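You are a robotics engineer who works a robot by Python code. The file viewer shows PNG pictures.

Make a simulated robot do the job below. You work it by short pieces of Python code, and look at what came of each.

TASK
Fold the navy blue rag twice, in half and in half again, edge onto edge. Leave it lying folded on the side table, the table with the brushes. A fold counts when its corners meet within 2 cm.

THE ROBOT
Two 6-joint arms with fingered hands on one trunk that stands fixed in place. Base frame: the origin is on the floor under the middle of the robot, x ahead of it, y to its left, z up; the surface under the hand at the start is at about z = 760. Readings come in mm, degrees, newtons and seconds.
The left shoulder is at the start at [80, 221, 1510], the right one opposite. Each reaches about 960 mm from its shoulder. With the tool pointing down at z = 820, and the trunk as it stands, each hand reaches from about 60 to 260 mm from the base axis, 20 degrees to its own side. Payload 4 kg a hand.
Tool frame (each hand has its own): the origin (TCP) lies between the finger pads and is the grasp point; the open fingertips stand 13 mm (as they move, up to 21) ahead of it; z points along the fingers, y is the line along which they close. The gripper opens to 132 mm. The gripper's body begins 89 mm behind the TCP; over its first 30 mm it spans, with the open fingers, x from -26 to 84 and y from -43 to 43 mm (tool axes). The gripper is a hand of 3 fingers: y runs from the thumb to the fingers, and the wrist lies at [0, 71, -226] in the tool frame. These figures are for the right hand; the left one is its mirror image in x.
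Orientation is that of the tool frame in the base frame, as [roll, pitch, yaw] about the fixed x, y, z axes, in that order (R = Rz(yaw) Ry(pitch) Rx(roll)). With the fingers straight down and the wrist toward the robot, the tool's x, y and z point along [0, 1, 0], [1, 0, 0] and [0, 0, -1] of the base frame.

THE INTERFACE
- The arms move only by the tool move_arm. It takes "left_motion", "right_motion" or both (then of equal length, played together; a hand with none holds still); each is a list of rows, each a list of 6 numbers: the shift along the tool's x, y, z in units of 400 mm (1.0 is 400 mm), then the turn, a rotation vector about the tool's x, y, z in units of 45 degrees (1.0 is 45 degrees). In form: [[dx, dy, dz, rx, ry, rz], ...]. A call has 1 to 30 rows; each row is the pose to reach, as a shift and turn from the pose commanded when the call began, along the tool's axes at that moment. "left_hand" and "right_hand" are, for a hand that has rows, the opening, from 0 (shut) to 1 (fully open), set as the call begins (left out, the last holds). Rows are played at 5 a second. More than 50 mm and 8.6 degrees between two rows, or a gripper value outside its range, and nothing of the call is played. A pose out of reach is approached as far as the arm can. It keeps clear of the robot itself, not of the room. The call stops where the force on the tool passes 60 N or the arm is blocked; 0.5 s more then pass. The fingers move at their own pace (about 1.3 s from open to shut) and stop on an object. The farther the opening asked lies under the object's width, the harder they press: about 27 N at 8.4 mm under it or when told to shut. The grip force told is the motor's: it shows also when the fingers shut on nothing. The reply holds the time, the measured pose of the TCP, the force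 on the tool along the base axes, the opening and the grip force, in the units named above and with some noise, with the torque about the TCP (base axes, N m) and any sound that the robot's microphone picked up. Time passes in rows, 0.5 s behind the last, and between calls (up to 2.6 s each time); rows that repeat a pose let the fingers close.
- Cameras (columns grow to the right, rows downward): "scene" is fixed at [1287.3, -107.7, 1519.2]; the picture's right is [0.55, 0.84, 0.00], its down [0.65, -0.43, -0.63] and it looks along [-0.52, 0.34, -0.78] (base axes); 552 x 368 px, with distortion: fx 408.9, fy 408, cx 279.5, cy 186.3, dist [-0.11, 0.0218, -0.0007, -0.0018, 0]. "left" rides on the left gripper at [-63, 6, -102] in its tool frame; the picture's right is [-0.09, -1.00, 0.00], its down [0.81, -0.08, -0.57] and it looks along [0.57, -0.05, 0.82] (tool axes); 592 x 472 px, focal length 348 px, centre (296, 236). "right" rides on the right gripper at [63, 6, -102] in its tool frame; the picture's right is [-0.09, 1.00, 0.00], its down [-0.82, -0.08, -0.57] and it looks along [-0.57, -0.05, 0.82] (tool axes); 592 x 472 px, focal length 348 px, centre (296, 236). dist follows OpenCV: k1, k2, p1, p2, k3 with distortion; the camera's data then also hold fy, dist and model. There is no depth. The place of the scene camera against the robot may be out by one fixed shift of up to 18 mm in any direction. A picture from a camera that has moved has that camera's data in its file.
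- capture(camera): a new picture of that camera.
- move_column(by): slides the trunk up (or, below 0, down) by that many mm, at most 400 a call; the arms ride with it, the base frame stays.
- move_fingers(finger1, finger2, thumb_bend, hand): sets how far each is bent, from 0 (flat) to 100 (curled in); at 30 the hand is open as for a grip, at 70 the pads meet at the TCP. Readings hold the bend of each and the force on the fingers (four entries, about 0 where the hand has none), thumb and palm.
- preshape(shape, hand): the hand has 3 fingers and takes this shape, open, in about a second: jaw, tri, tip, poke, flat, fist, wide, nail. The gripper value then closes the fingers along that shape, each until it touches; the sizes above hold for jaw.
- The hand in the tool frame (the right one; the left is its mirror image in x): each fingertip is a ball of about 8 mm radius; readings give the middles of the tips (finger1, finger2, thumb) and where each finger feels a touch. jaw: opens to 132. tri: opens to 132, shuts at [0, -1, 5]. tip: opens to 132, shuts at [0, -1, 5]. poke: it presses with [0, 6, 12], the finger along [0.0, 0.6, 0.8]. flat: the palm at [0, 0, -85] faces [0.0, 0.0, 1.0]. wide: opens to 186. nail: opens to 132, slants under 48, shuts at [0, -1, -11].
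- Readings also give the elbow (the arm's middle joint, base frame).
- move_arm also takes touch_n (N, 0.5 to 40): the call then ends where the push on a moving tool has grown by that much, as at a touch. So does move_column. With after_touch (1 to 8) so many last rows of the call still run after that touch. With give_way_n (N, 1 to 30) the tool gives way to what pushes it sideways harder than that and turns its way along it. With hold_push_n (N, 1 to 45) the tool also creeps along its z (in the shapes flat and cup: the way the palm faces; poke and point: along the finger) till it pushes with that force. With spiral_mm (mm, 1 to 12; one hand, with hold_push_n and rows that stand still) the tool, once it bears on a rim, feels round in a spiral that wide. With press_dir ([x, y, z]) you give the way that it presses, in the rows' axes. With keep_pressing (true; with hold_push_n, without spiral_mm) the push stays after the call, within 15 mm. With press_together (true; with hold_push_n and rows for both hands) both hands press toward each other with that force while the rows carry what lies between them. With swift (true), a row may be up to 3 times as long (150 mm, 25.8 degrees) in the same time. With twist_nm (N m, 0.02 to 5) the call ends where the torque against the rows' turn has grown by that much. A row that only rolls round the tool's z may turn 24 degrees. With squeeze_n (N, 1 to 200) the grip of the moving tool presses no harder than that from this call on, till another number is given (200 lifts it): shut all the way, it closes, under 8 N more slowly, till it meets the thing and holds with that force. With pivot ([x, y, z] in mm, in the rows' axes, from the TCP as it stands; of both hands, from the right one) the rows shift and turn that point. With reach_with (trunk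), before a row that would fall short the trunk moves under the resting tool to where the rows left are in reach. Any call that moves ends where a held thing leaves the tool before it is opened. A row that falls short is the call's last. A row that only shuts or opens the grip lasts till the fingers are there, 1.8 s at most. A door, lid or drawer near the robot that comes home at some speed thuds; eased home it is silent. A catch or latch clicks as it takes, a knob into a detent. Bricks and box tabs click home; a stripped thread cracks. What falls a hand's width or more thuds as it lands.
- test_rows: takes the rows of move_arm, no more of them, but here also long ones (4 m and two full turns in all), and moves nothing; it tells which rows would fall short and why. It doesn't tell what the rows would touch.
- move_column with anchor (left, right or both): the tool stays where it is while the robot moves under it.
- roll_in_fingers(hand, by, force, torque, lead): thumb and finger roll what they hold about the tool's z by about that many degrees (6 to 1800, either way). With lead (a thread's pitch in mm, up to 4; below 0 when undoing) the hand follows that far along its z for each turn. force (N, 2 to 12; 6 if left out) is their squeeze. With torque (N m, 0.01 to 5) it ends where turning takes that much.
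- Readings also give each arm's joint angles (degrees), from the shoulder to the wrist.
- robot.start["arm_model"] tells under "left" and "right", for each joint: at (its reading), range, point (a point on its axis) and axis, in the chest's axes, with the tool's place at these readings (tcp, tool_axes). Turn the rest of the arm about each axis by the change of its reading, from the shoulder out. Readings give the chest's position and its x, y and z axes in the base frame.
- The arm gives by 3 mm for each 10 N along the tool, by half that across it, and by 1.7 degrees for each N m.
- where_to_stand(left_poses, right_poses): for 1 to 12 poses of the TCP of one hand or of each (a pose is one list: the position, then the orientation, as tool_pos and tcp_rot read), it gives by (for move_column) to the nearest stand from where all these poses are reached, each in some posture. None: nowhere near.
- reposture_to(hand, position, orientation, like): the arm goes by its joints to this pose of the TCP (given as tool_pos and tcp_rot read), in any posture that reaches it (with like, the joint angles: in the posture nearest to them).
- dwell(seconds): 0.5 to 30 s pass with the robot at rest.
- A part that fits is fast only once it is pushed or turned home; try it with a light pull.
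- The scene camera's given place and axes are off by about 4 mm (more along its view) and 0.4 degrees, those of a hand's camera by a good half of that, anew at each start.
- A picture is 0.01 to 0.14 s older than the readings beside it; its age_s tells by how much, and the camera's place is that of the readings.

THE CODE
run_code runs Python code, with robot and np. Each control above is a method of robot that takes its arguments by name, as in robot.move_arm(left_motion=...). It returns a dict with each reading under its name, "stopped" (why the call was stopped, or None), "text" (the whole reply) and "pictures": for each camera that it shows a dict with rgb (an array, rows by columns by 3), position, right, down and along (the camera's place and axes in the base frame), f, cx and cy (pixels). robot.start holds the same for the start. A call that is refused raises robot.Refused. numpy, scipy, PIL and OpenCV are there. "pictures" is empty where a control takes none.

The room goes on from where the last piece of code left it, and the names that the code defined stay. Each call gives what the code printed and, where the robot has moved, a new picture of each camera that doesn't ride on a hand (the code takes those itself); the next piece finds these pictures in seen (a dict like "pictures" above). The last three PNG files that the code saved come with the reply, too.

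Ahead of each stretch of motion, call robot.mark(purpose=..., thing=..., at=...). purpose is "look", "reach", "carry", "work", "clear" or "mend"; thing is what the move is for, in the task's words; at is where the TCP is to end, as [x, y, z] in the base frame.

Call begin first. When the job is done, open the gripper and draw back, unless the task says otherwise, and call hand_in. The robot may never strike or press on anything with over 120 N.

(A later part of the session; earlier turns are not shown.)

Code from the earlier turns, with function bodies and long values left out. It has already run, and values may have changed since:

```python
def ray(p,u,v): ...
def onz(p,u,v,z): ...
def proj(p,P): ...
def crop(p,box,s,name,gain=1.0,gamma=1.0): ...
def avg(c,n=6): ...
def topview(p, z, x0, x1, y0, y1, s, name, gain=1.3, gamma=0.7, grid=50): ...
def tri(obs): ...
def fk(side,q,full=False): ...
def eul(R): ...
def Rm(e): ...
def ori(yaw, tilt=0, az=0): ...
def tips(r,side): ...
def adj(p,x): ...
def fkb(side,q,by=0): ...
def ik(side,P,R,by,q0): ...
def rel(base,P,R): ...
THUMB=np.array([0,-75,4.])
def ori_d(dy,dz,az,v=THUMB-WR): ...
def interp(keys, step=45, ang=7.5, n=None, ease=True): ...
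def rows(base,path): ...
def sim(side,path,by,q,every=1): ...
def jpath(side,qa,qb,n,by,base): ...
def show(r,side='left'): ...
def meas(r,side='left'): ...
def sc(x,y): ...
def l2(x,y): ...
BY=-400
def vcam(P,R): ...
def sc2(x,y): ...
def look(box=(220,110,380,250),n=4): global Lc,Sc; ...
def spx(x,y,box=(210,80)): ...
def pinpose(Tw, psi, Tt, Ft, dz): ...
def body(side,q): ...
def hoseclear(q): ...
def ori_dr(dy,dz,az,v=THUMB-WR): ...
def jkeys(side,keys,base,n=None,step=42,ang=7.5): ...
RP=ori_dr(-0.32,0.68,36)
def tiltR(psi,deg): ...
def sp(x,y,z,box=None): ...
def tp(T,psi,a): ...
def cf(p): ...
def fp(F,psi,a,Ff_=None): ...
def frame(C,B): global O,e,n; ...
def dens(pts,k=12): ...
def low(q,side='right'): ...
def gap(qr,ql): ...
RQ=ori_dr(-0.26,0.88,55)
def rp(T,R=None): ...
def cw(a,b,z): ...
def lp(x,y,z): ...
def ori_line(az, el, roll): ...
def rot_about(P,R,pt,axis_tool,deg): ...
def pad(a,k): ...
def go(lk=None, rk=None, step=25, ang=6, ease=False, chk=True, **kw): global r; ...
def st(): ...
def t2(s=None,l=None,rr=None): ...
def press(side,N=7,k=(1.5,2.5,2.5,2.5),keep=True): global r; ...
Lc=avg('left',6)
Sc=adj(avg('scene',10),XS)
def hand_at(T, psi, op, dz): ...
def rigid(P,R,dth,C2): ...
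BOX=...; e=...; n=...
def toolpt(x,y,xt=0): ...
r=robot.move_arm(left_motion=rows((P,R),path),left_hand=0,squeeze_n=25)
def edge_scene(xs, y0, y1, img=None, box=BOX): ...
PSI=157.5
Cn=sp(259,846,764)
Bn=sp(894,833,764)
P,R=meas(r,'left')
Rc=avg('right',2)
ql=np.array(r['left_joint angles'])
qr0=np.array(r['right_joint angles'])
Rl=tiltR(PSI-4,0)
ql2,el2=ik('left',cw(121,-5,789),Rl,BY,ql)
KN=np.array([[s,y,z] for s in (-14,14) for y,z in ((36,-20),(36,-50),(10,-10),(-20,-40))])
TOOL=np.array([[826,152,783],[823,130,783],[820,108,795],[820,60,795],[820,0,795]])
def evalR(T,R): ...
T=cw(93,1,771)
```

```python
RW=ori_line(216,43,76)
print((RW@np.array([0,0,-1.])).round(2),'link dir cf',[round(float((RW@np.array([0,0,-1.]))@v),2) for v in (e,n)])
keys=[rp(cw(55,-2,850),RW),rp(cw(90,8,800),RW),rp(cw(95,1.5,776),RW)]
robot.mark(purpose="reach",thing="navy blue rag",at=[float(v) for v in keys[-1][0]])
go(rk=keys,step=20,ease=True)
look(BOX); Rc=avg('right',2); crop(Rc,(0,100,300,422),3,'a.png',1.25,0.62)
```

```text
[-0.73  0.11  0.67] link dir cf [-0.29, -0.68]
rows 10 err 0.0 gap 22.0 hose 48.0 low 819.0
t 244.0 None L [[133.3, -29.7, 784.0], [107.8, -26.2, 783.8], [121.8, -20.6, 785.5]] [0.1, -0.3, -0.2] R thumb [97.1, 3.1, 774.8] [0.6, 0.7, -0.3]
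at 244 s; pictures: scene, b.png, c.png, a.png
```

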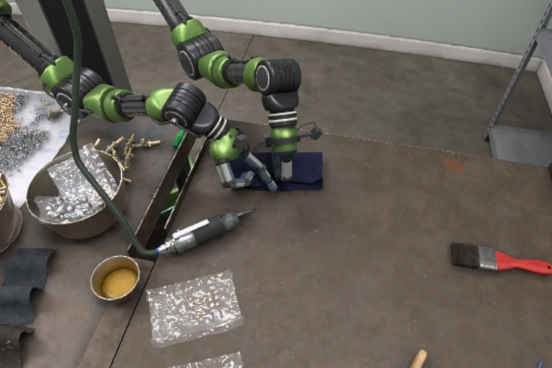

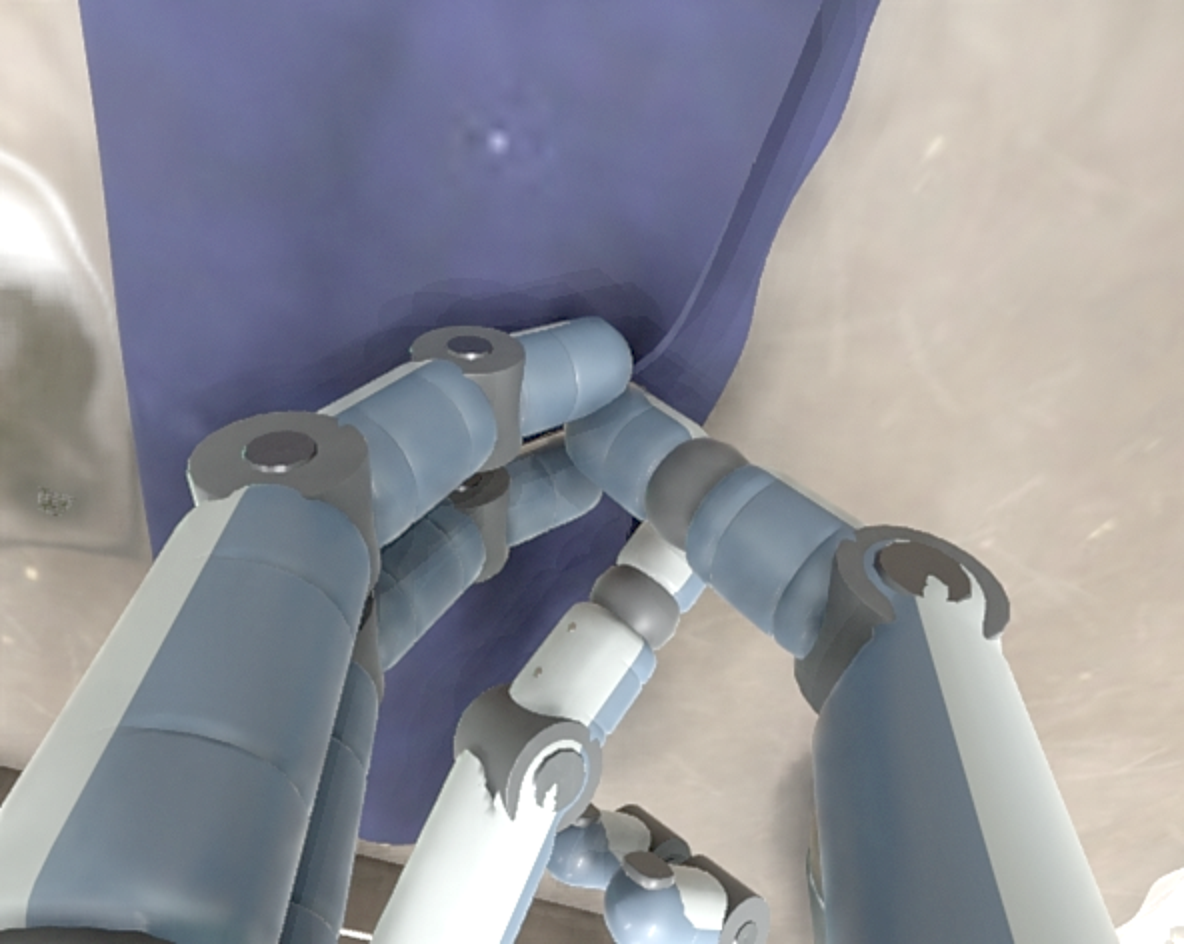

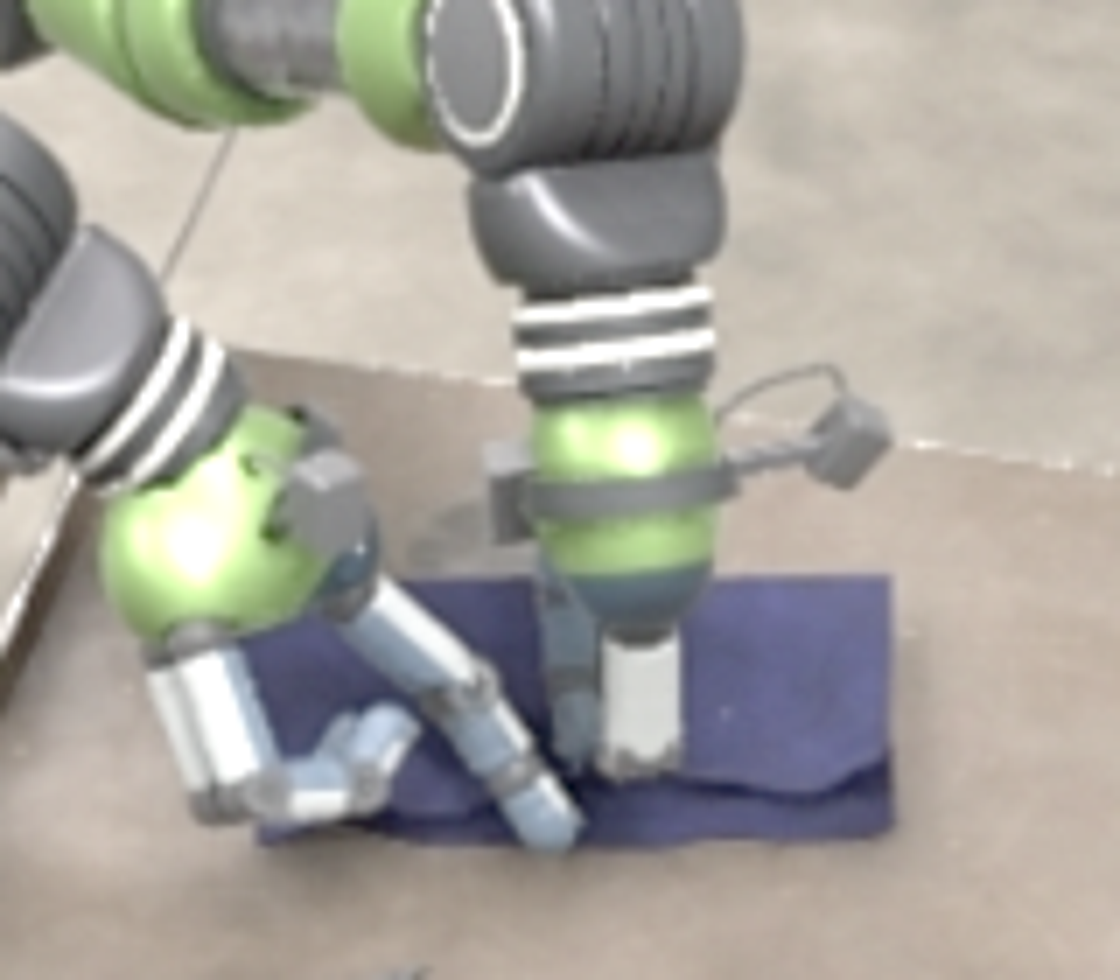

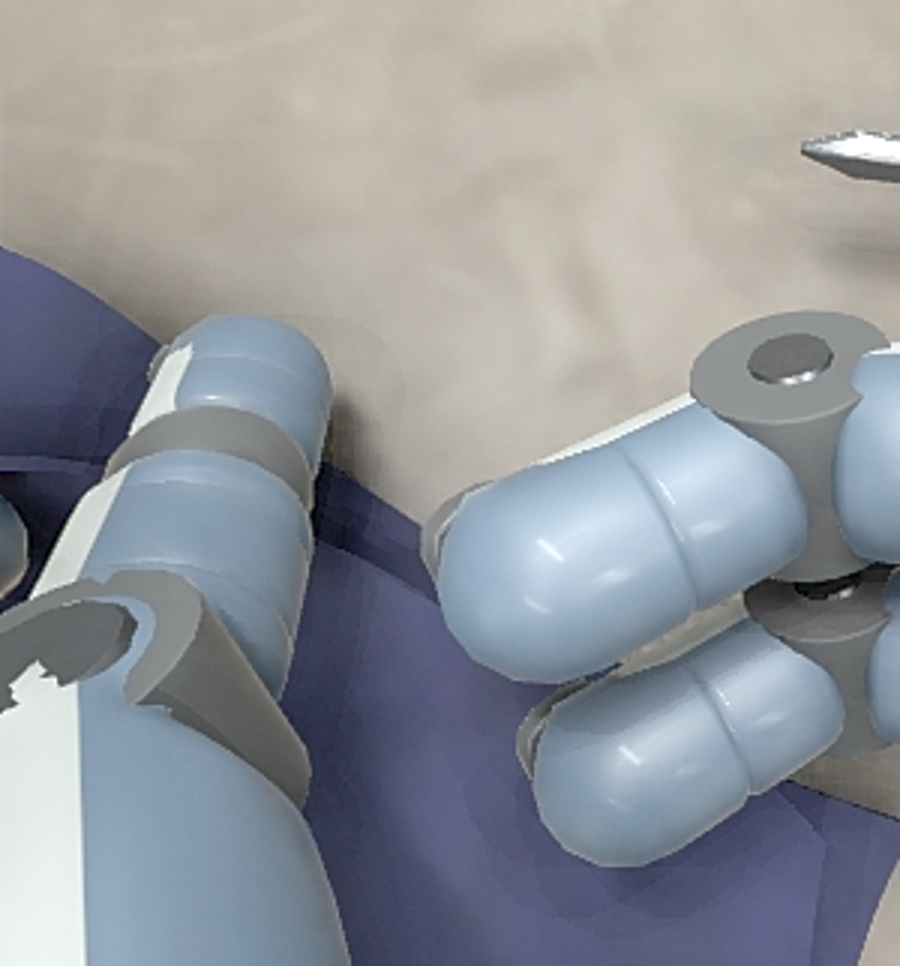

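```python
P,R=meas(r,'right')
robot.mark(purpose="work",thing="navy blue rag",at=[float(v) for v in P-4*n-1.5*e+[0,0,-4]])
path=[(P-2.5*n-1*e+[0,0,-1],R)]+[(P-4*n-1.5*e+[0,0,-3],R)]*4
r=robot.move_arm(right_motion=rows((P,R),path),hold_push_n=5,press_dir=(R.T@np.array([0,0,-1.])).tolist(),keep_pressing=True); st()
look(BOX); Rc=avg('right',2); crop(Rc,(0,100,300,422),3,'a.png',1.25,0.62)
```

```text
t 245.2 None L [[132.7, -28.6, 784.2], [107.3, -25.2, 784.0], [121.2, -19.6, 785.7]] [-0.1, 0.9, -1.2] R thumb [95.4, 0.1, 769.3] [1.1, 0.1, 4.7]
at 245 s; pictures: scene, b.png, c.png, a.png
```

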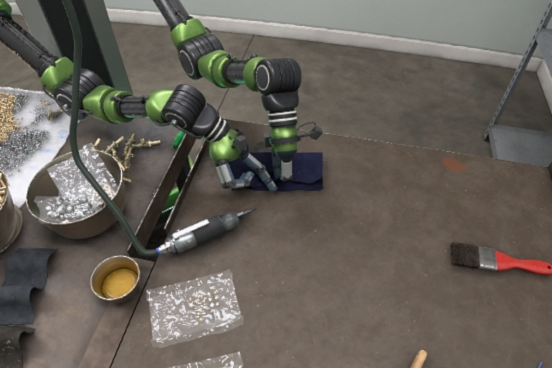

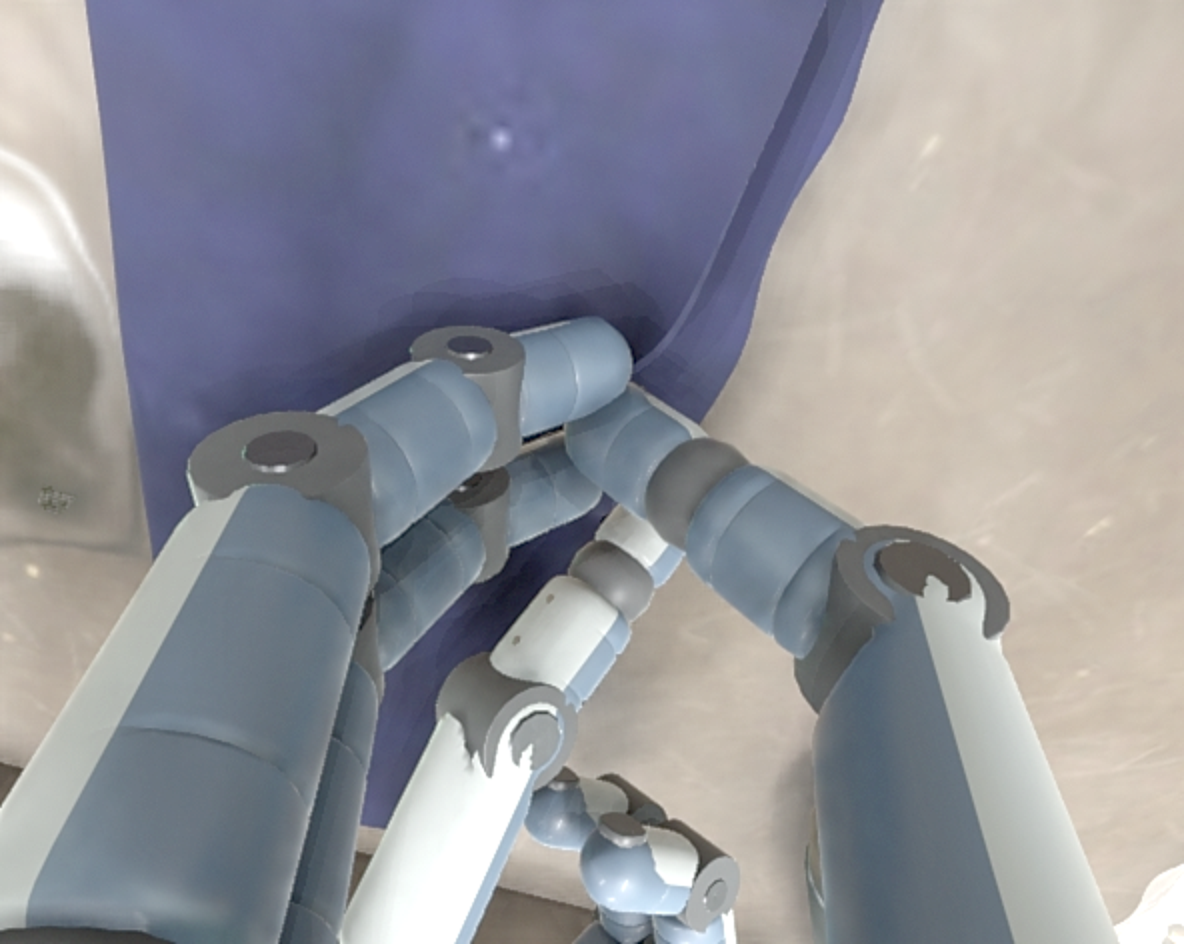

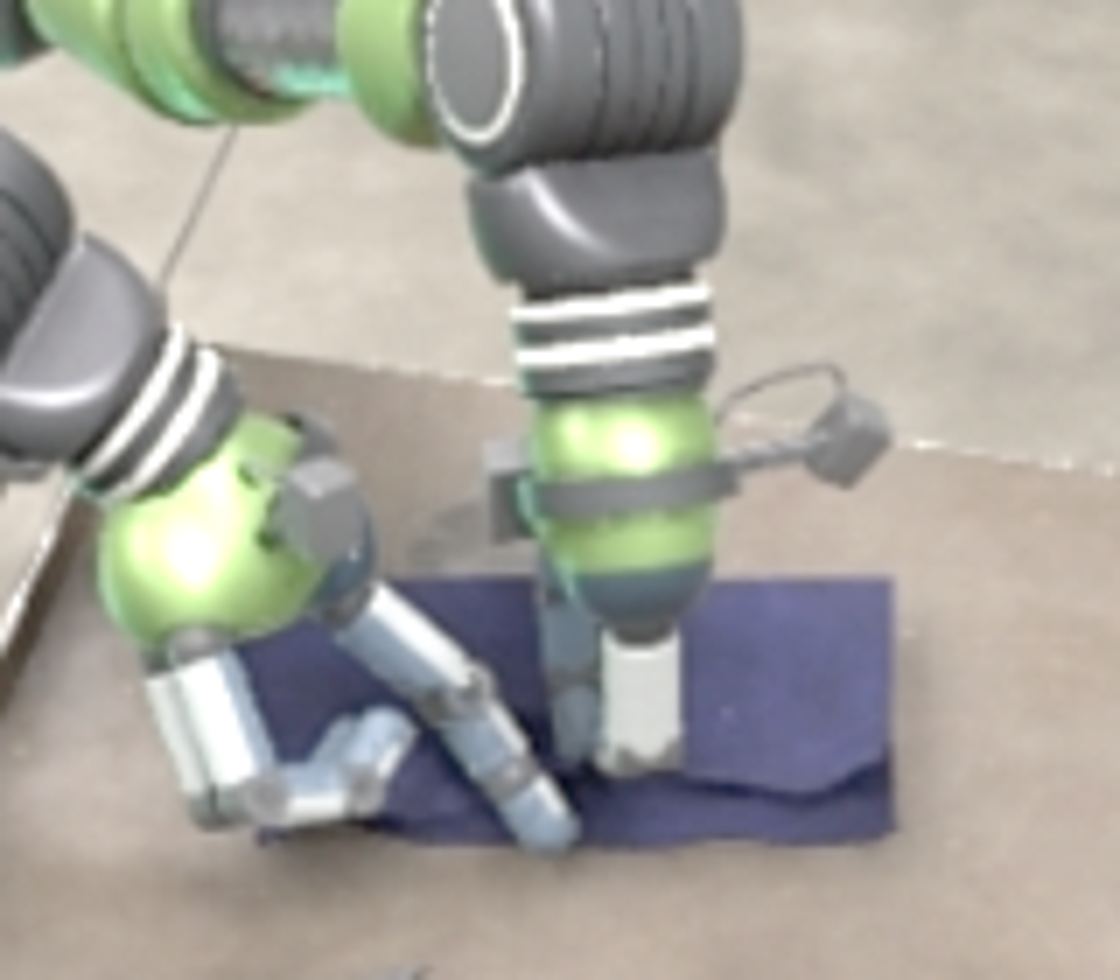

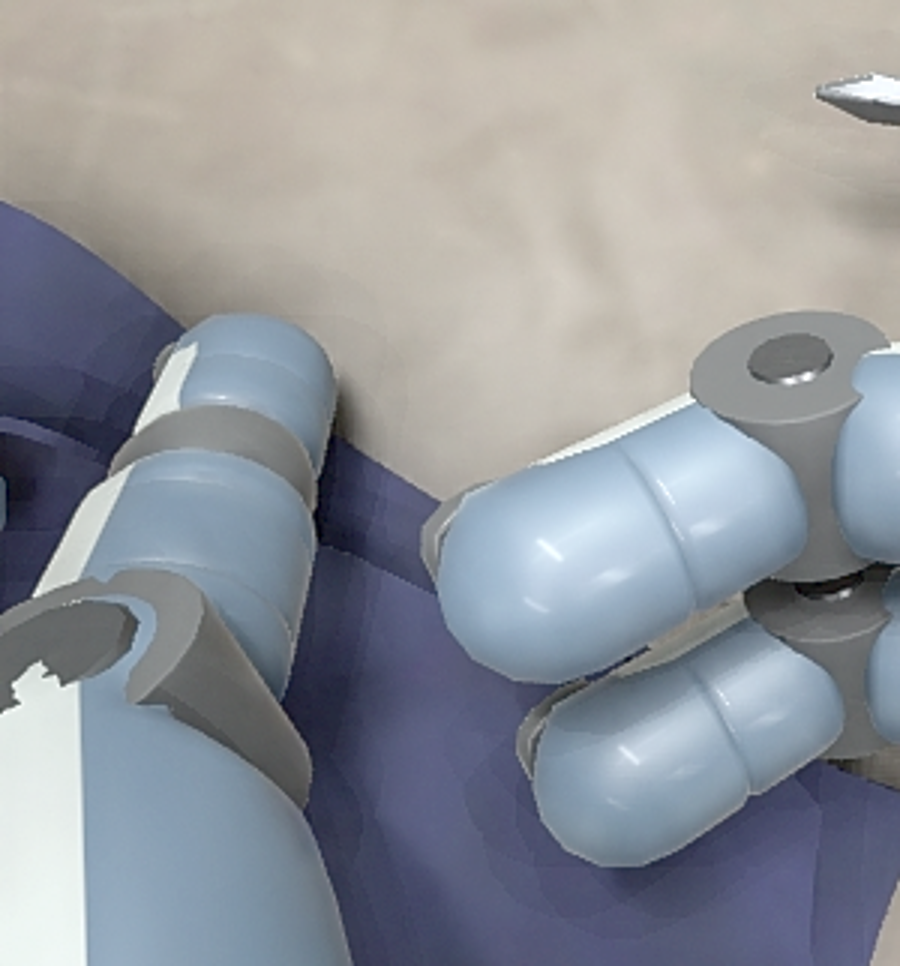

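```python
keys=[(cw(122.5,-10.5,791),tiltR(153,0))]
robot.mark(purpose="work",thing="navy blue rag",at=[float(v) for v in keys[-1][0]])
go(lk=keys,step=4)
look(BOX); Rc=avg('right',2); crop(Rc,(0,100,300,422),3,'a.png',1.25,0.62)
```

```text
rows 4 err 0.0 gap 25.0 hose 109.0 low 819.0
t 246.6 None L [[133.4, -14.2, 786.7], [107.7, -12.8, 786.3], [121.2, -6.1, 788.1]] [-0.6, 1.5, 0.1] R thumb [95.4, 0.1, 769.3] [1.1, -0.7, 5.2]
at 247 s; pictures: scene, b.png, c.png, a.png
```

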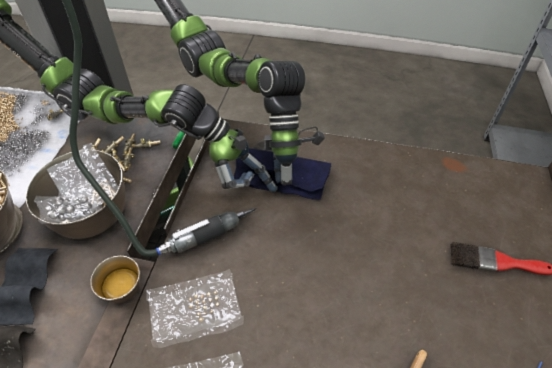

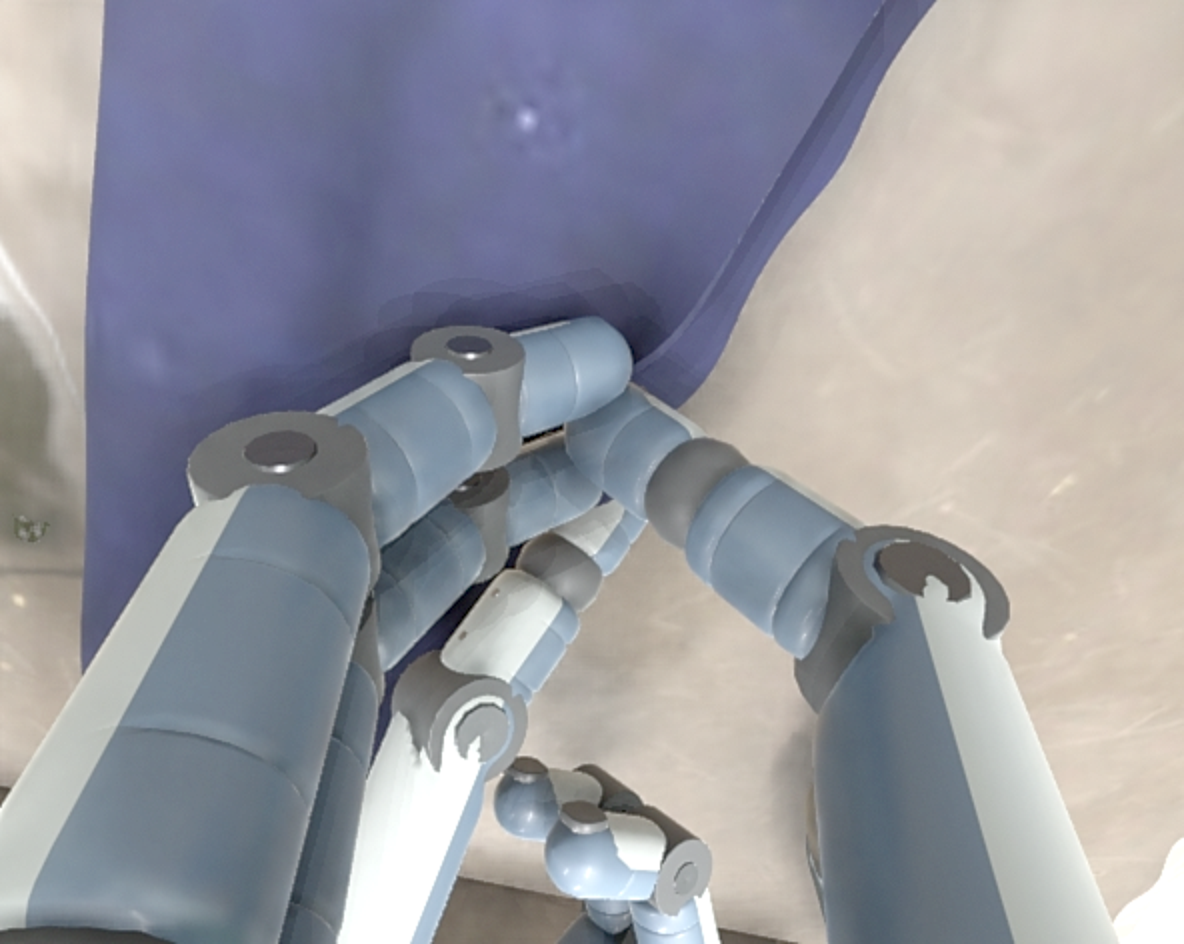

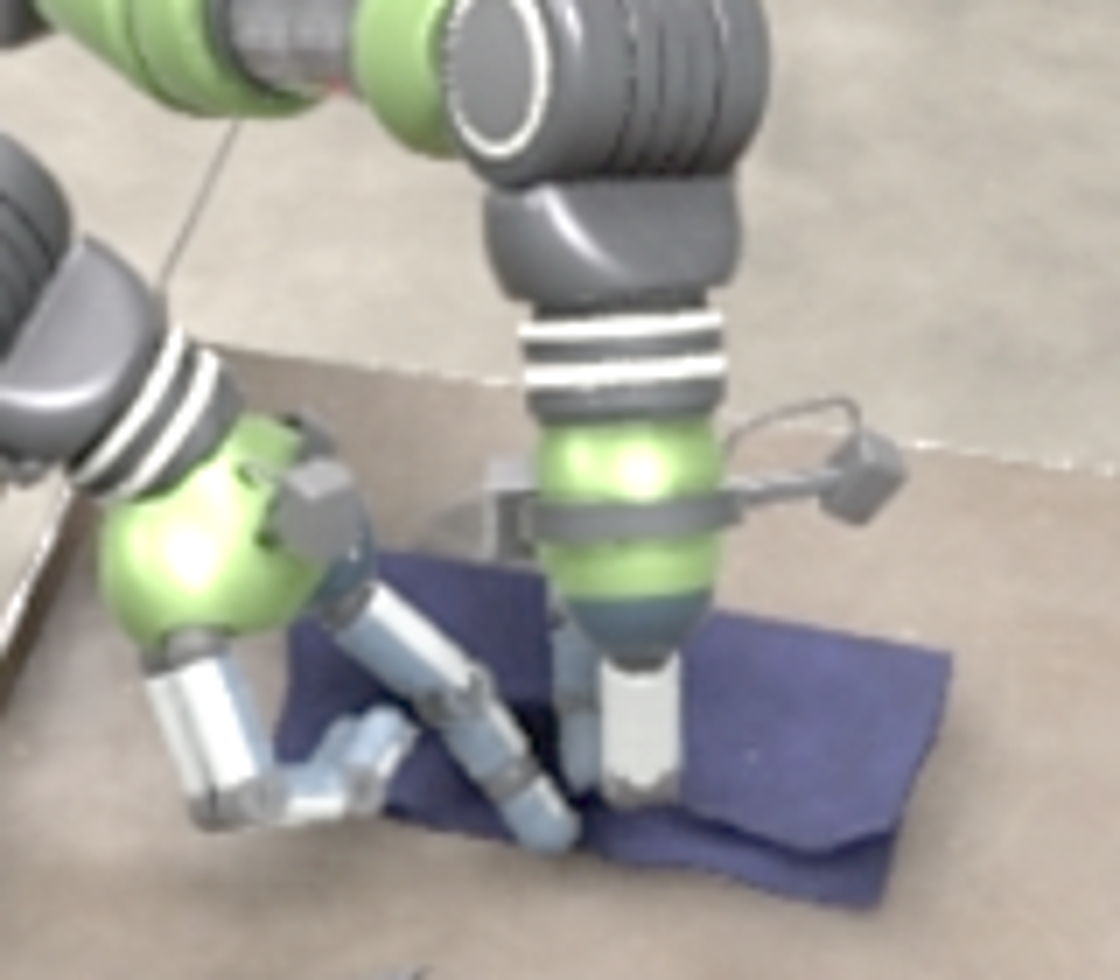

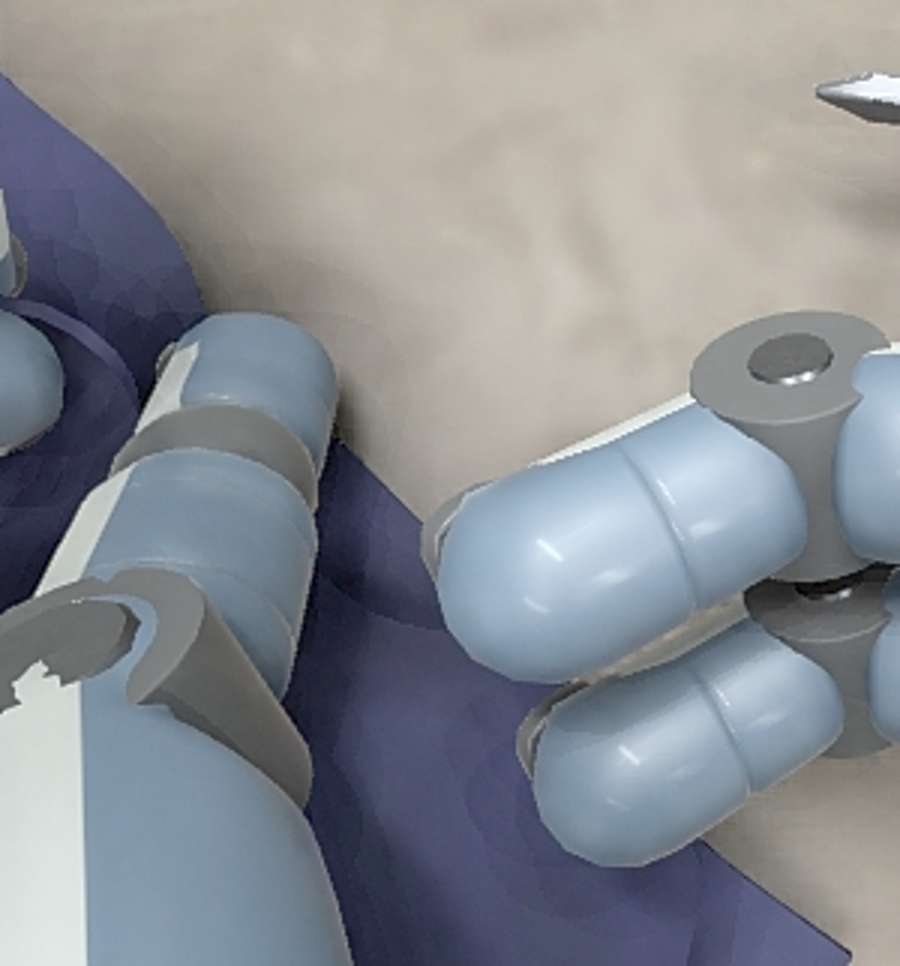

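```python
Bn=sp(880,908,764); Cn=onz(Rc,(852/3-0.5),(955/3+100-0.5),764); print(Cn,Bn); frame(Cn,Bn)
P,R=meas(r,'left'); print('tcp',cf(P)); st()
for z in (770,780,790): print(z,'NL',cf(sp(951,653,z)))
for z in (775,785,795): print(z,'A',cf(sp(897,828,z)))
print('speck',t2((750,755),(526,119)))
for p in [(105,0),(87,300),(82,650)]: print('nose',lp(*p,778))
for p in [(935,0),(880,90),(840,175),(770,260),(725,360),(690,400)]: print('bottom',lp(*p,764))
for p in [(885,0),(785,170),(720,275),(670,340)]: print('top',lp(*p,778))
for p in [(830,847),(800,849),(750,835)]: print('top s',cf(sp(*p,778)))
```

```text
[721.99962915 149.36854289 764.        ] [875.9 297.1 764. ]
axis 43.8 C [722.  149.4 764. ] B [875.9 297.1 764. ] [213.3   0.  764. ]
tcp [120.1 -19.8 791.6]
t 246.6 None L [[131.4, -25.9, 786.7], [106.9, -18.1, 786.3], [121.6, -15.0, 788.1]] [-0.6, 1.5, 0.1] R thumb [98.3, -2.5, 769.3] [1.1, -0.7, 5.2]
770 NL [ 219.8 -113.2  770. ]
780 NL [ 220.1 -103.8  780. ]
790 NL [220.5 -94.6 790. ]
775 A [213.9 -25.9 775. ]
785 A [214.3 -17.8 785. ]
795 A [214.8  -9.6 795. ]
speck ([159.2, -48.0, 773.0], 0.7)
nose [ 149.1 -106.2  778. ]
nose [ 101.6 -107.   778. ]
nose [   3.9 -105.1  778. ]
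bottom [198.6   3.6 764. ]
bottom [185.    3.5 764. ]
bottom [171.4   5.4 764. ]
bottom [153.5   2.4 764. ]
bottom [132.1   5.2 764. ]
bottom [121.    3.2 764. ]
top [193.5  -8.  778. ]
top [169.2  -8.4 778. ]
top [150.5  -9.2 778. ]
top [136.4 -11.4 778. ]
top s [193.7 -10.5 778. ]
top s [184.3  -7.4 778. ]
top s [167.   -9.5 778. ]
at 247 s; pictures: none, as the robot has not moved
```

```python
for u,v in edge_scene([730,770,810,850,890,930],585,690)+edge_scene([400,440,480,520],520,600):
    print(u,round(v,2),[cf(onz(Sc,u,v,z)).tolist() for z in (768,780)])
for p in [(105,0),(95,150),(87,300),(85,450),(82,650)]: print('nose',[lp(*p,z).tolist() for z in (768,780)])
crop(Sc,(290,150,340,205),16,'a.png',2.0,0.62)
crop(Lc,(0,0,500,250),2,'b.png',1.8,1.0)
```

```text
299 156.91 [[140.0, -116.7, 768.0], [141.7, -105.5, 780.0]]
304 157.84 [[152.8, -116.4, 768.0], [154.3, -105.2, 780.0]]
310 158.7 [[168.0, -117.0, 768.0], [169.2, -105.8, 780.0]]
316 159.91 [[183.3, -116.4, 768.0], [184.3, -105.2, 780.0]]
322 161.1 [[198.5, -115.8, 768.0], [199.3, -104.7, 780.0]]
327 162.15 [[211.2, -115.2, 768.0], [211.8, -104.0, 780.0]]
252 148.36 [[17.5, -118.7, 768.0], [21.1, -107.5, 780.0]]
257 148.67 [[30.2, -120.5, 768.0], [33.6, -109.3, 780.0]]
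263 150.06 [[46.3, -119.2, 768.0], [49.5, -108.0, 780.0]]
269 147.75 [[59.2, -130.6, 768.0], [62.2, -119.3, 780.0]]
nose [[146.6, -111.3, 768.0], [149.6, -105.1, 780.0]]
nose [[123.7, -111.9, 768.0], [128.9, -105.6, 780.0]]
nose [[95.0, -112.2, 768.0], [102.9, -105.9, 780.0]]
nose [[58.5, -111.5, 768.0], [69.8, -105.2, 780.0]]
nose [[-11.1, -110.1, 768.0], [6.9, -104.0, 780.0]]
at 247 s; pictures: a.png, b.png
```

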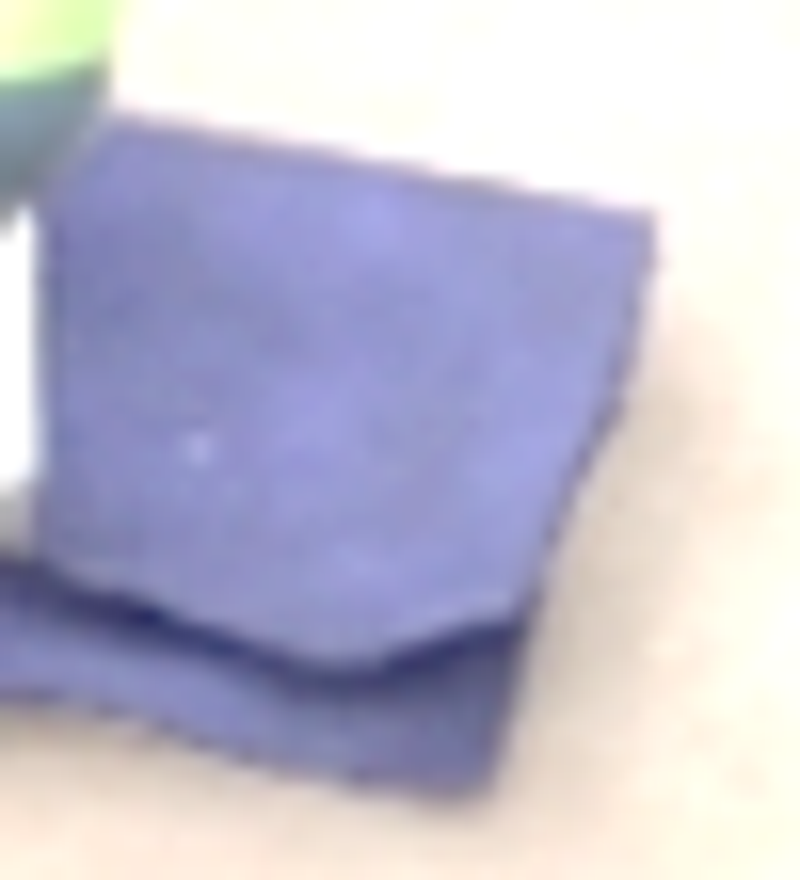

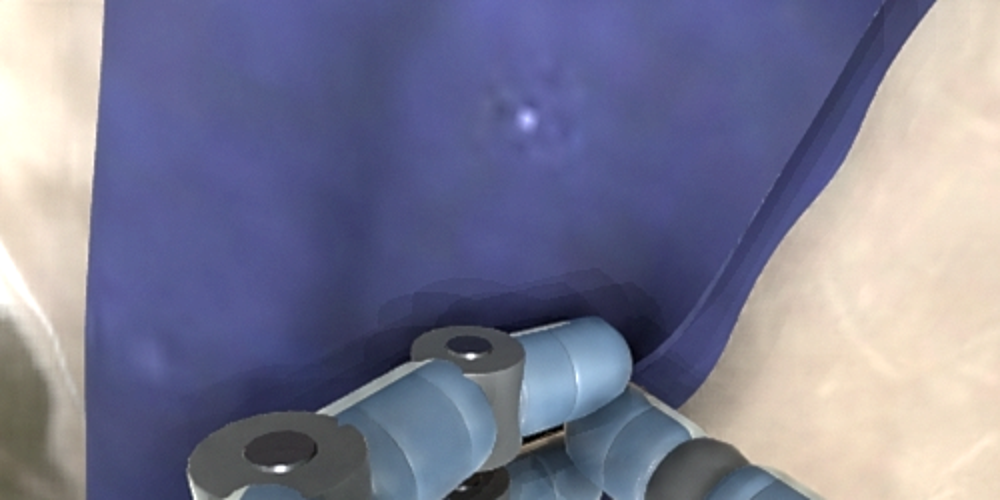

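```python
ql=np.array(r['left_joint angles']); qr0=np.array(r['right_joint angles'])
P,R=meas(r,'left'); ql2,el2=ik('left',P+12*n,R,BY,ql); print(el2,ql,ql2.round())
for al in (90,110,130,150):
    best=[]
    for az in (195,205,215,225,235):
        for el in (30,35,40,45,50):
            for roll in (60,75,90):
                R_=ori_line(az,el,roll); o=evalR(cw(al,-96,773),R_); o2=evalR(cw(al,-112,790),R_)
                if o[0]<1 and o[4]>=815 and o[3]>=28 and o[5]>=783: best.append((min(o[1],o2[1]),az,el,roll,o[3:7]))
    best.sort(reverse=True); print(al,cw(al,-96,773).round(),best[:3])
```

```text
7.853492376112702e-13 [  5.1  53.1   0.   60.9  20.5 -79.  150.1] [  4.  55.   0.  56.  20. -76. 150.]
90 [720. 281. 773.] [(-18, 235, 50, 90, (123, 842, 808, 92)), (-18, 235, 50, 75, (123, 842, 798, 92)), (-18, 235, 50, 60, (123, 842, 789, 94))]
110 [735. 295. 773.] [(-11, 235, 40, 90, (127, 822, 799, 82)), (-12, 235, 45, 90, (125, 842, 804, 84)), (-12, 235, 45, 75, (125, 842, 792, 85))]
130 [749. 309. 773.] [(-18, 225, 40, 75, (152, 833, 787, 91)), (-19, 235, 45, 90, (123, 868, 804, 83)), (-19, 225, 40, 90, (152, 833, 799, 91))]
150 [764. 322. 773.] [(-15, 235, 40, 90, (123, 874, 799, 82)), (-15, 225, 35, 90, (157, 837, 794, 87)), (-16, 235, 35, 90, (129, 851, 794, 78))]
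at 247 s; pictures: none, as the robot has not moved
```

```python
names=['up%d'%i for i in range(6)]+['fa%d'%i for i in range(8)]+['h170','h110','cam','thumb','fing','thumb2','fing2']
def pair(qr,ql):
    c,rad=body('right',qr); cl,rl=body('left',ql); d=np.linalg.norm(c[:,None]-cl[None],axis=2)-rad[:,None]-rl[None]; i,j=np.unravel_index(d.argmin(),d.shape); return round(d.min()),names[i],c[i].round().tolist(),names[j],cl[j].round().tolist()
for al in (30,50,70,90,110,130):
    for o in ((235,42,80),(245,42,80),(250,35,80),(225,35,70),(215,45,70)):
        R_=ori_line(*o); T=cw(al,-100,778); q,er=ik('right',*rp(T,R_),BY,qr0); print(al,o,round(er),pair(q,ql),hoseclear(q)[0],low(q))
```

```text
30 (235, 42, 80) 0 (30, 'thumb', [674.0, 242.0, 778.0], 'fing', [726.0, 280.0, 789.0]) 114 766
30 (245, 42, 80) 0 (30, 'thumb', [674.0, 242.0, 778.0], 'fing', [726.0, 280.0, 789.0]) 91 778
30 (250, 35, 80) 0 (30, 'thumb', [674.0, 242.0, 778.0], 'fing', [726.0, 280.0, 789.0]) 81 768
30 (225, 35, 70) 0 (30, 'thumb', [674.0, 242.0, 778.0], 'fing', [726.0, 280.0, 789.0]) 145 742
30 (215, 45, 70) 0 (6, 'h170', [555.0, 164.0, 923.0], 'fa3', [541.0, 262.0, 960.0]) 167 768
50 (235, 42, 80) 0 (10, 'thumb', [689.0, 256.0, 778.0], 'fing', [726.0, 280.0, 789.0]) 120 779
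50 (245, 42, 80) 0 (10, 'thumb', [689.0, 256.0, 778.0], 'fing', [726.0, 280.0, 789.0]) 96 792
50 (250, 35, 80) 0 (11, 'thumb', [689.0, 256.0, 778.0], 'fing', [726.0, 280.0, 789.0]) 88 782
50 (225, 35, 70) 0 (10, 'thumb', [689.0, 256.0, 778.0], 'fing', [726.0, 280.0, 789.0]) 149 753
50 (215, 45, 70) 0 (-4, 'h170', [570.0, 178.0, 923.0], 'fa3', [541.0, 262.0, 960.0]) 171 781
70 (235, 42, 80) 0 (-8, 'thumb', [703.0, 270.0, 778.0], 'fing', [726.0, 280.0, 789.0]) 123 794
70 (245, 42, 80) 0 (-8, 'thumb', [703.0, 270.0, 778.0], 'fing', [726.0, 280.0, 789.0]) 101 808
70 (250, 35, 80) 0 (-8, 'thumb', [703.0, 270.0, 778.0], 'fing', [726.0, 280.0, 789.0]) 91 798
70 (225, 35, 70) 0 (-8, 'thumb', [703.0, 270.0, 778.0], 'fing', [726.0, 280.0, 789.0]) 154 766
70 (215, 45, 70) 0 (-9, 'h170', [584.0, 192.0, 923.0], 'fa3', [541.0, 262.0, 960.0]) 173 796
90 (235, 42, 80) 0 (-21, 'thumb', [718.0, 284.0, 778.0], 'fing', [726.0, 280.0, 789.0]) 127 810
90 (245, 42, 80) 0 (-21, 'thumb', [718.0, 284.0, 778.0], 'fing', [726.0, 280.0, 789.0]) 103 827
90 (250, 35, 80) 0 (-21, 'thumb', [718.0, 284.0, 778.0], 'fing', [726.0, 280.0, 789.0]) 95 817
90 (225, 35, 70) 0 (-21, 'thumb', [718.0, 284.0, 778.0], 'fing', [726.0, 280.0, 789.0]) 156 780
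90 (215, 45, 70) 0 (-21, 'thumb', [718.0, 284.0, 778.0], 'fing', [726.0, 280.0, 789.0]) 174 812
110 (235, 42, 80) 0 (-13, 'thumb', [732.0, 298.0, 778.0], 'fing', [726.0, 280.0, 789.0]) 127 830
110 (245, 42, 80) 0 (-13, 'thumb', [732.0, 298.0, 778.0], 'fing', [726.0, 280.0, 789.0]) 103 849
110 (250, 35, 80) 0 (-13, 'thumb', [732.0, 298.0, 778.0], 'fing', [726.0, 280.0, 789.0]) 93 839
110 (225, 35, 70) 0 (-13, 'thumb', [732.0, 298.0, 778.0], 'fing', [726.0, 280.0, 789.0]) 159 796
110 (215, 45, 70) 0 (-30, 'fa7', [575.0, 187.0, 970.0], 'fa4', [587.0, 266.0, 975.0]) 174 832
130 (235, 42, 80) 0 (-14, 'thumb2', [721.0, 287.0, 811.0], 'fing', [726.0, 280.0, 789.0]) 128 853
130 (245, 42, 80) 0 (-21, 'cam', [742.0, 249.0, 912.0], 'h110', [791.0, 247.0, 905.0]) 101 878
130 (250, 35, 80) 0 (-20, 'cam', [742.0, 234.0, 903.0], 'h110', [791.0, 247.0, 905.0]) 91 868
130 (225, 35, 70) 0 (-14, 'thumb2', [715.0, 289.0, 807.0], 'fing', [726.0, 280.0, 789.0]) 159 814
130 (215, 45, 70) 0 (-45, 'fa7', [589.0, 201.0, 970.0], 'fa4', [587.0, 266.0, 975.0]) 172 855
at 247 s; pictures: none, as the robot has not moved
```

```python
LH=8
def body(side,q):
    P,R,pts=fkb(side,q,BY); sx=1 if side=='right' else -1
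    L=[(pts[1]+(pts[3]-pts[1])*s,60) for s in np.linspace(0.2,1,6)]+[(pts[3]+(pts[5]-pts[3])*s,55) for s in np.linspace(0,1,8)]
    if side=='right': F=[([0,-75,4],10),([0,25,-30],28),([0,-58,-40],13),([0,30,-65],28)]
    else: F=[([0,-LH,4],10),([0,LH,4],21),([0,-28-0.4*LH,-40],13),([0,28+0.4*LH,-40],25)]
    L+=[(P+R@v,rad) for v,rad in [([0,30,-170],45),([0,0,-110],45),([63*sx,6,-102],25)]+F]
    return np.array([l[0] for l in L]),np.array([l[1] for l in L])
for al in (110,130,150,170):
    best=[]
    for az in (215,225,230,235,240,245):
        for el in (28,32,36,40,44):
            for roll in (55,65,75,90):
                R_=ori_line(az,el,roll); o=evalR(cw(al,-96,773),R_); o2=evalR(cw(al,-112,790),R_)
                if o[0]<1 and min(o[4],o2[4])>=815 and o[3]>=28 and o[5]>=780: best.append((min(o[1],o2[1]),az,el,roll,o[3:7]))
    best.sort(reverse=True); print(al,cw(al,-96,773).round(),best[:3])
```

```text
110 [735. 295. 773.] [(5, 240, 36, 75, (117, 817, 782, 76)), (3, 235, 40, 75, (127, 822, 787, 83)), (-1, 245, 36, 75, (104, 828, 782, 69))]
130 [749. 309. 773.] [(-4, 230, 36, 75, (143, 822, 782, 84)), (-7, 225, 36, 75, (156, 818, 782, 90)), (-8, 235, 36, 75, (129, 829, 782, 79))]
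150 [764. 322. 773.] [(-19, 225, 36, 75, (155, 841, 782, 89)), (-23, 230, 36, 75, (142, 846, 782, 84)), (-25, 245, 28, 90, (106, 858, 788, 72))]
170 [778. 336. 773.] [(-26, 240, 36, 90, (105, 909, 795, 86)), (-26, 240, 32, 90, (109, 887, 792, 83)), (-26, 240, 28, 90, (114, 870, 788, 80))]
at 247 s; pictures: none, as the robot has not moved
```

```python
PSI=133.8
for al in (145,155,165):
    P_,R_=hand_at(cw(al,1,775),PSI,96,22); q,er=ik('left',P_,R_,BY,ql); LH=56; print(al,round(er,1),q.round(),pair(qr0,q))
LH=20
P,R=meas(r,'left')
keys=[(P+2*e+1*n,R),(P+6*e+2*n+[0,0,8],R),(P+14*e-6*n+[0,0,22],tiltR(146,3))]
robot.mark(purpose="clear",thing="navy blue rag",at=[float(v) for v in keys[-1][0]])
go(lk=keys,step=7,left_hand=20/132)
look(BOX)
```

```text
145 0.0 [  7.  66.   0.  37.  22. -85. 128.] (31, 'thumb', [787.0, 218.0, 774.0], 'thumb', [827.0, 249.0, 775.0])
155 0.0 [  7.  69.   0.  30.  23. -82. 127.] (41, 'thumb', [787.0, 218.0, 774.0], 'thumb', [834.0, 256.0, 775.0])
165 0.0 [  8.  75.   0.  17.  23. -76. 123.] (50, 'thumb', [787.0, 218.0, 774.0], 'thumb', [841.0, 263.0, 775.0])
rows 5 err 0.0 gap 11.0 hose 108.0 low 819.0
t 248.2 None L [[144.3, -45.1, 809.6], [120.7, -40.5, 810.0], [140.3, -5.8, 808.9]] [0.4, 0.1, 0.8] R thumb [98.3, -2.6, 769.3] [0.9, -0.1, 5.1]
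at 248 s; pictures: scene, b.png, c.png
```

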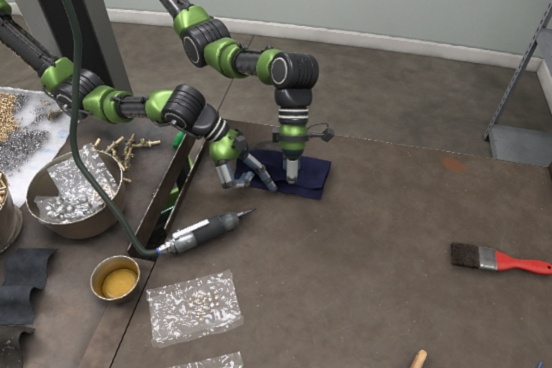

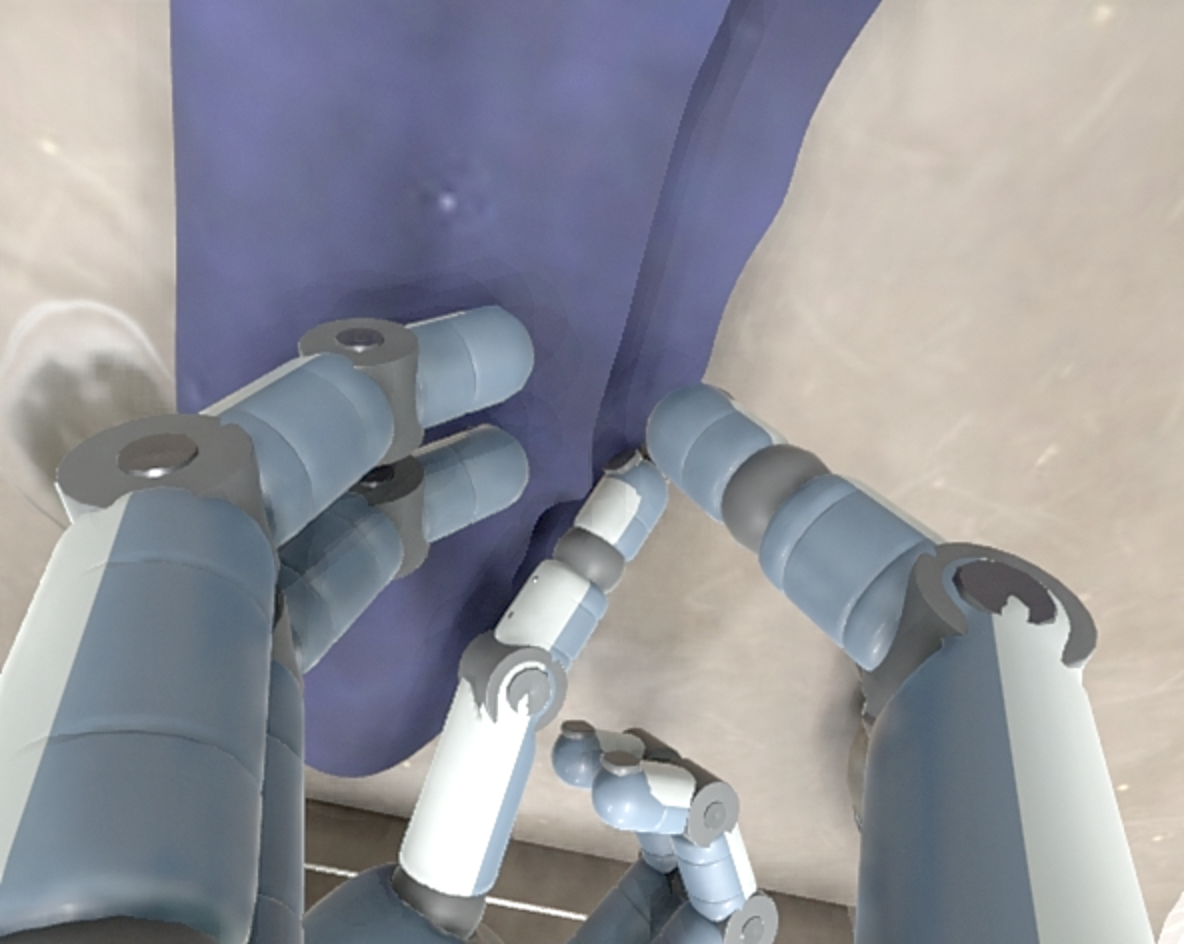

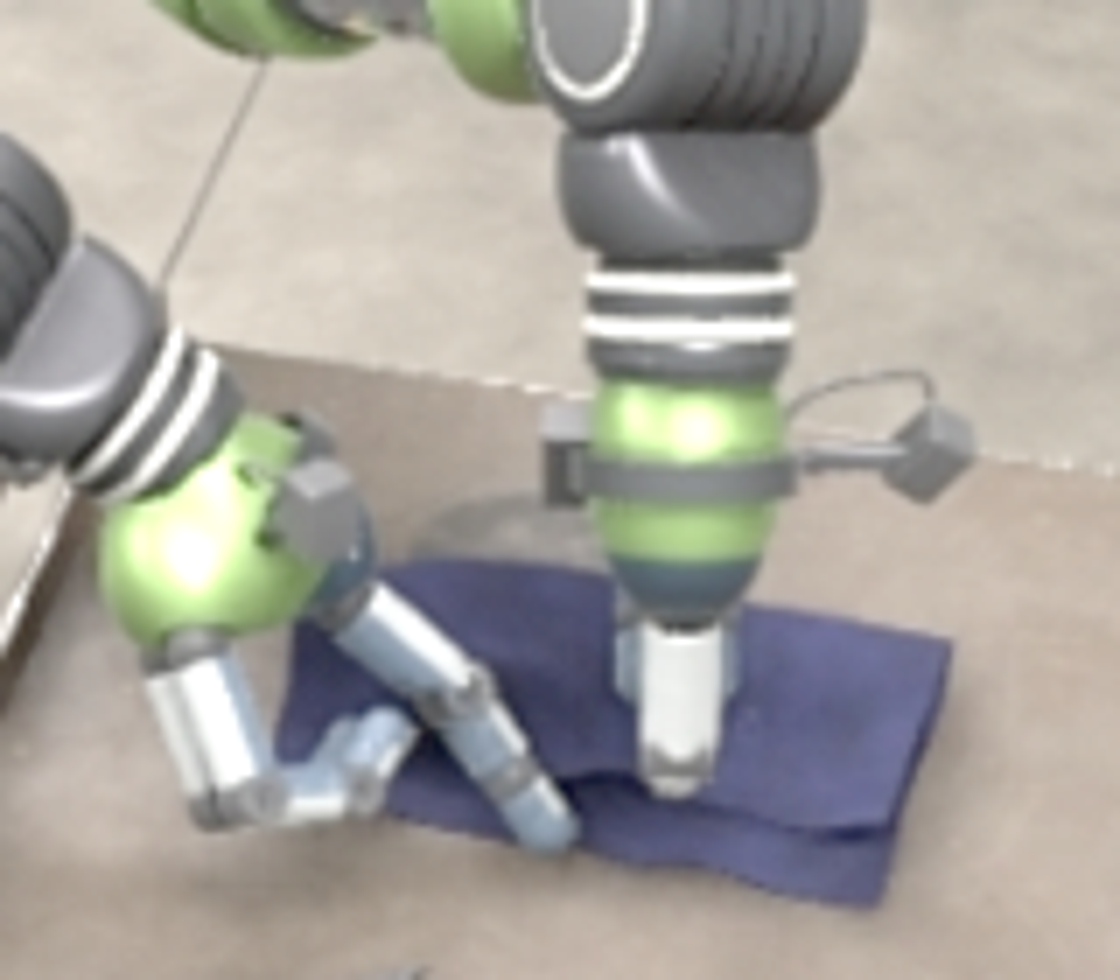

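```python
print('speck',t2((750,715),(447,202)))
for u,v in edge_scene([770,810,850,890,930],575,690)+edge_scene([440,480,520,560,590],520,610):
    print(u,round(v,2),[cf(onz(Sc,u,v,z)).tolist() for z in (768,780)])
for p in [(171,0),(175,130),(177,260),(176,400)]: print('nose',[lp(*p,z).tolist() for z in (768,780)])
for p in [(880,0),(820,100),(785,200),(735,290),(708,380)]: print('bottom',lp(*p,764))
for p in [(727,0),(680,120),(645,250),(605,390),(592,490)]: print('top',lp(*p,775))
for p in [(893,825),(830,830),(780,822),(720,800),(610,772)]: print('top s',cf(sp(*p,775)))
```

```text
speck ([156.3, -62.3, 777.1], 0.5)
304 156.18 [[151.7, -122.0, 768.0], [153.3, -110.8, 780.0]]
310 156.9 [[166.9, -123.0, 768.0], [168.1, -111.8, 780.0]]
316 157.82 [[182.1, -123.4, 768.0], [183.1, -112.1, 780.0]]
322 159.18 [[197.5, -122.3, 768.0], [198.3, -111.0, 780.0]]
327 160.12 [[210.2, -122.0, 768.0], [210.8, -110.7, 780.0]]
257 148.88 [[30.4, -119.8, 768.0], [33.8, -108.6, 780.0]]
263 149.47 [[45.8, -121.2, 768.0], [49.0, -110.0, 780.0]]
269 149.38 [[60.6, -125.0, 768.0], [63.5, -113.7, 780.0]]
274 150.24 [[73.6, -125.0, 768.0], [76.4, -113.7, 780.0]]
279 151.15 [[86.7, -124.7, 768.0], [89.3, -113.4, 780.0]]
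nose [[172.4, -118.6, 768.0], [174.5, -112.2, 780.0]]
nose [[149.8, -118.8, 768.0], [153.8, -112.3, 780.0]]
nose [[122.2, -119.4, 768.0], [128.4, -112.9, 780.0]]
nose [[84.6, -121.0, 768.0], [93.8, -114.3, 780.0]]
bottom [210.2   3.6 764. ]
bottom [192.7   0.9 764. ]
bottom [174.    2.8 764. ]
bottom [153.1   0.8 764. ]
bottom [130.4   3.7 764. ]
top [201.9 -23.5 775. ]
top [182.6 -24.5 775. ]
top [158.3 -22.6 775. ]
top [125.4 -20.6 775. ]
top [ 97.4 -15.  775. ]
top s [212.4 -26.9 775. ]
top s [192.2 -20.  775. ]
top s [175.4 -19.6 775. ]
top s [154.  -24.4 775. ]
top s [115.4 -27.9 775. ]
at 248 s; pictures: none, as the robot has not moved
```

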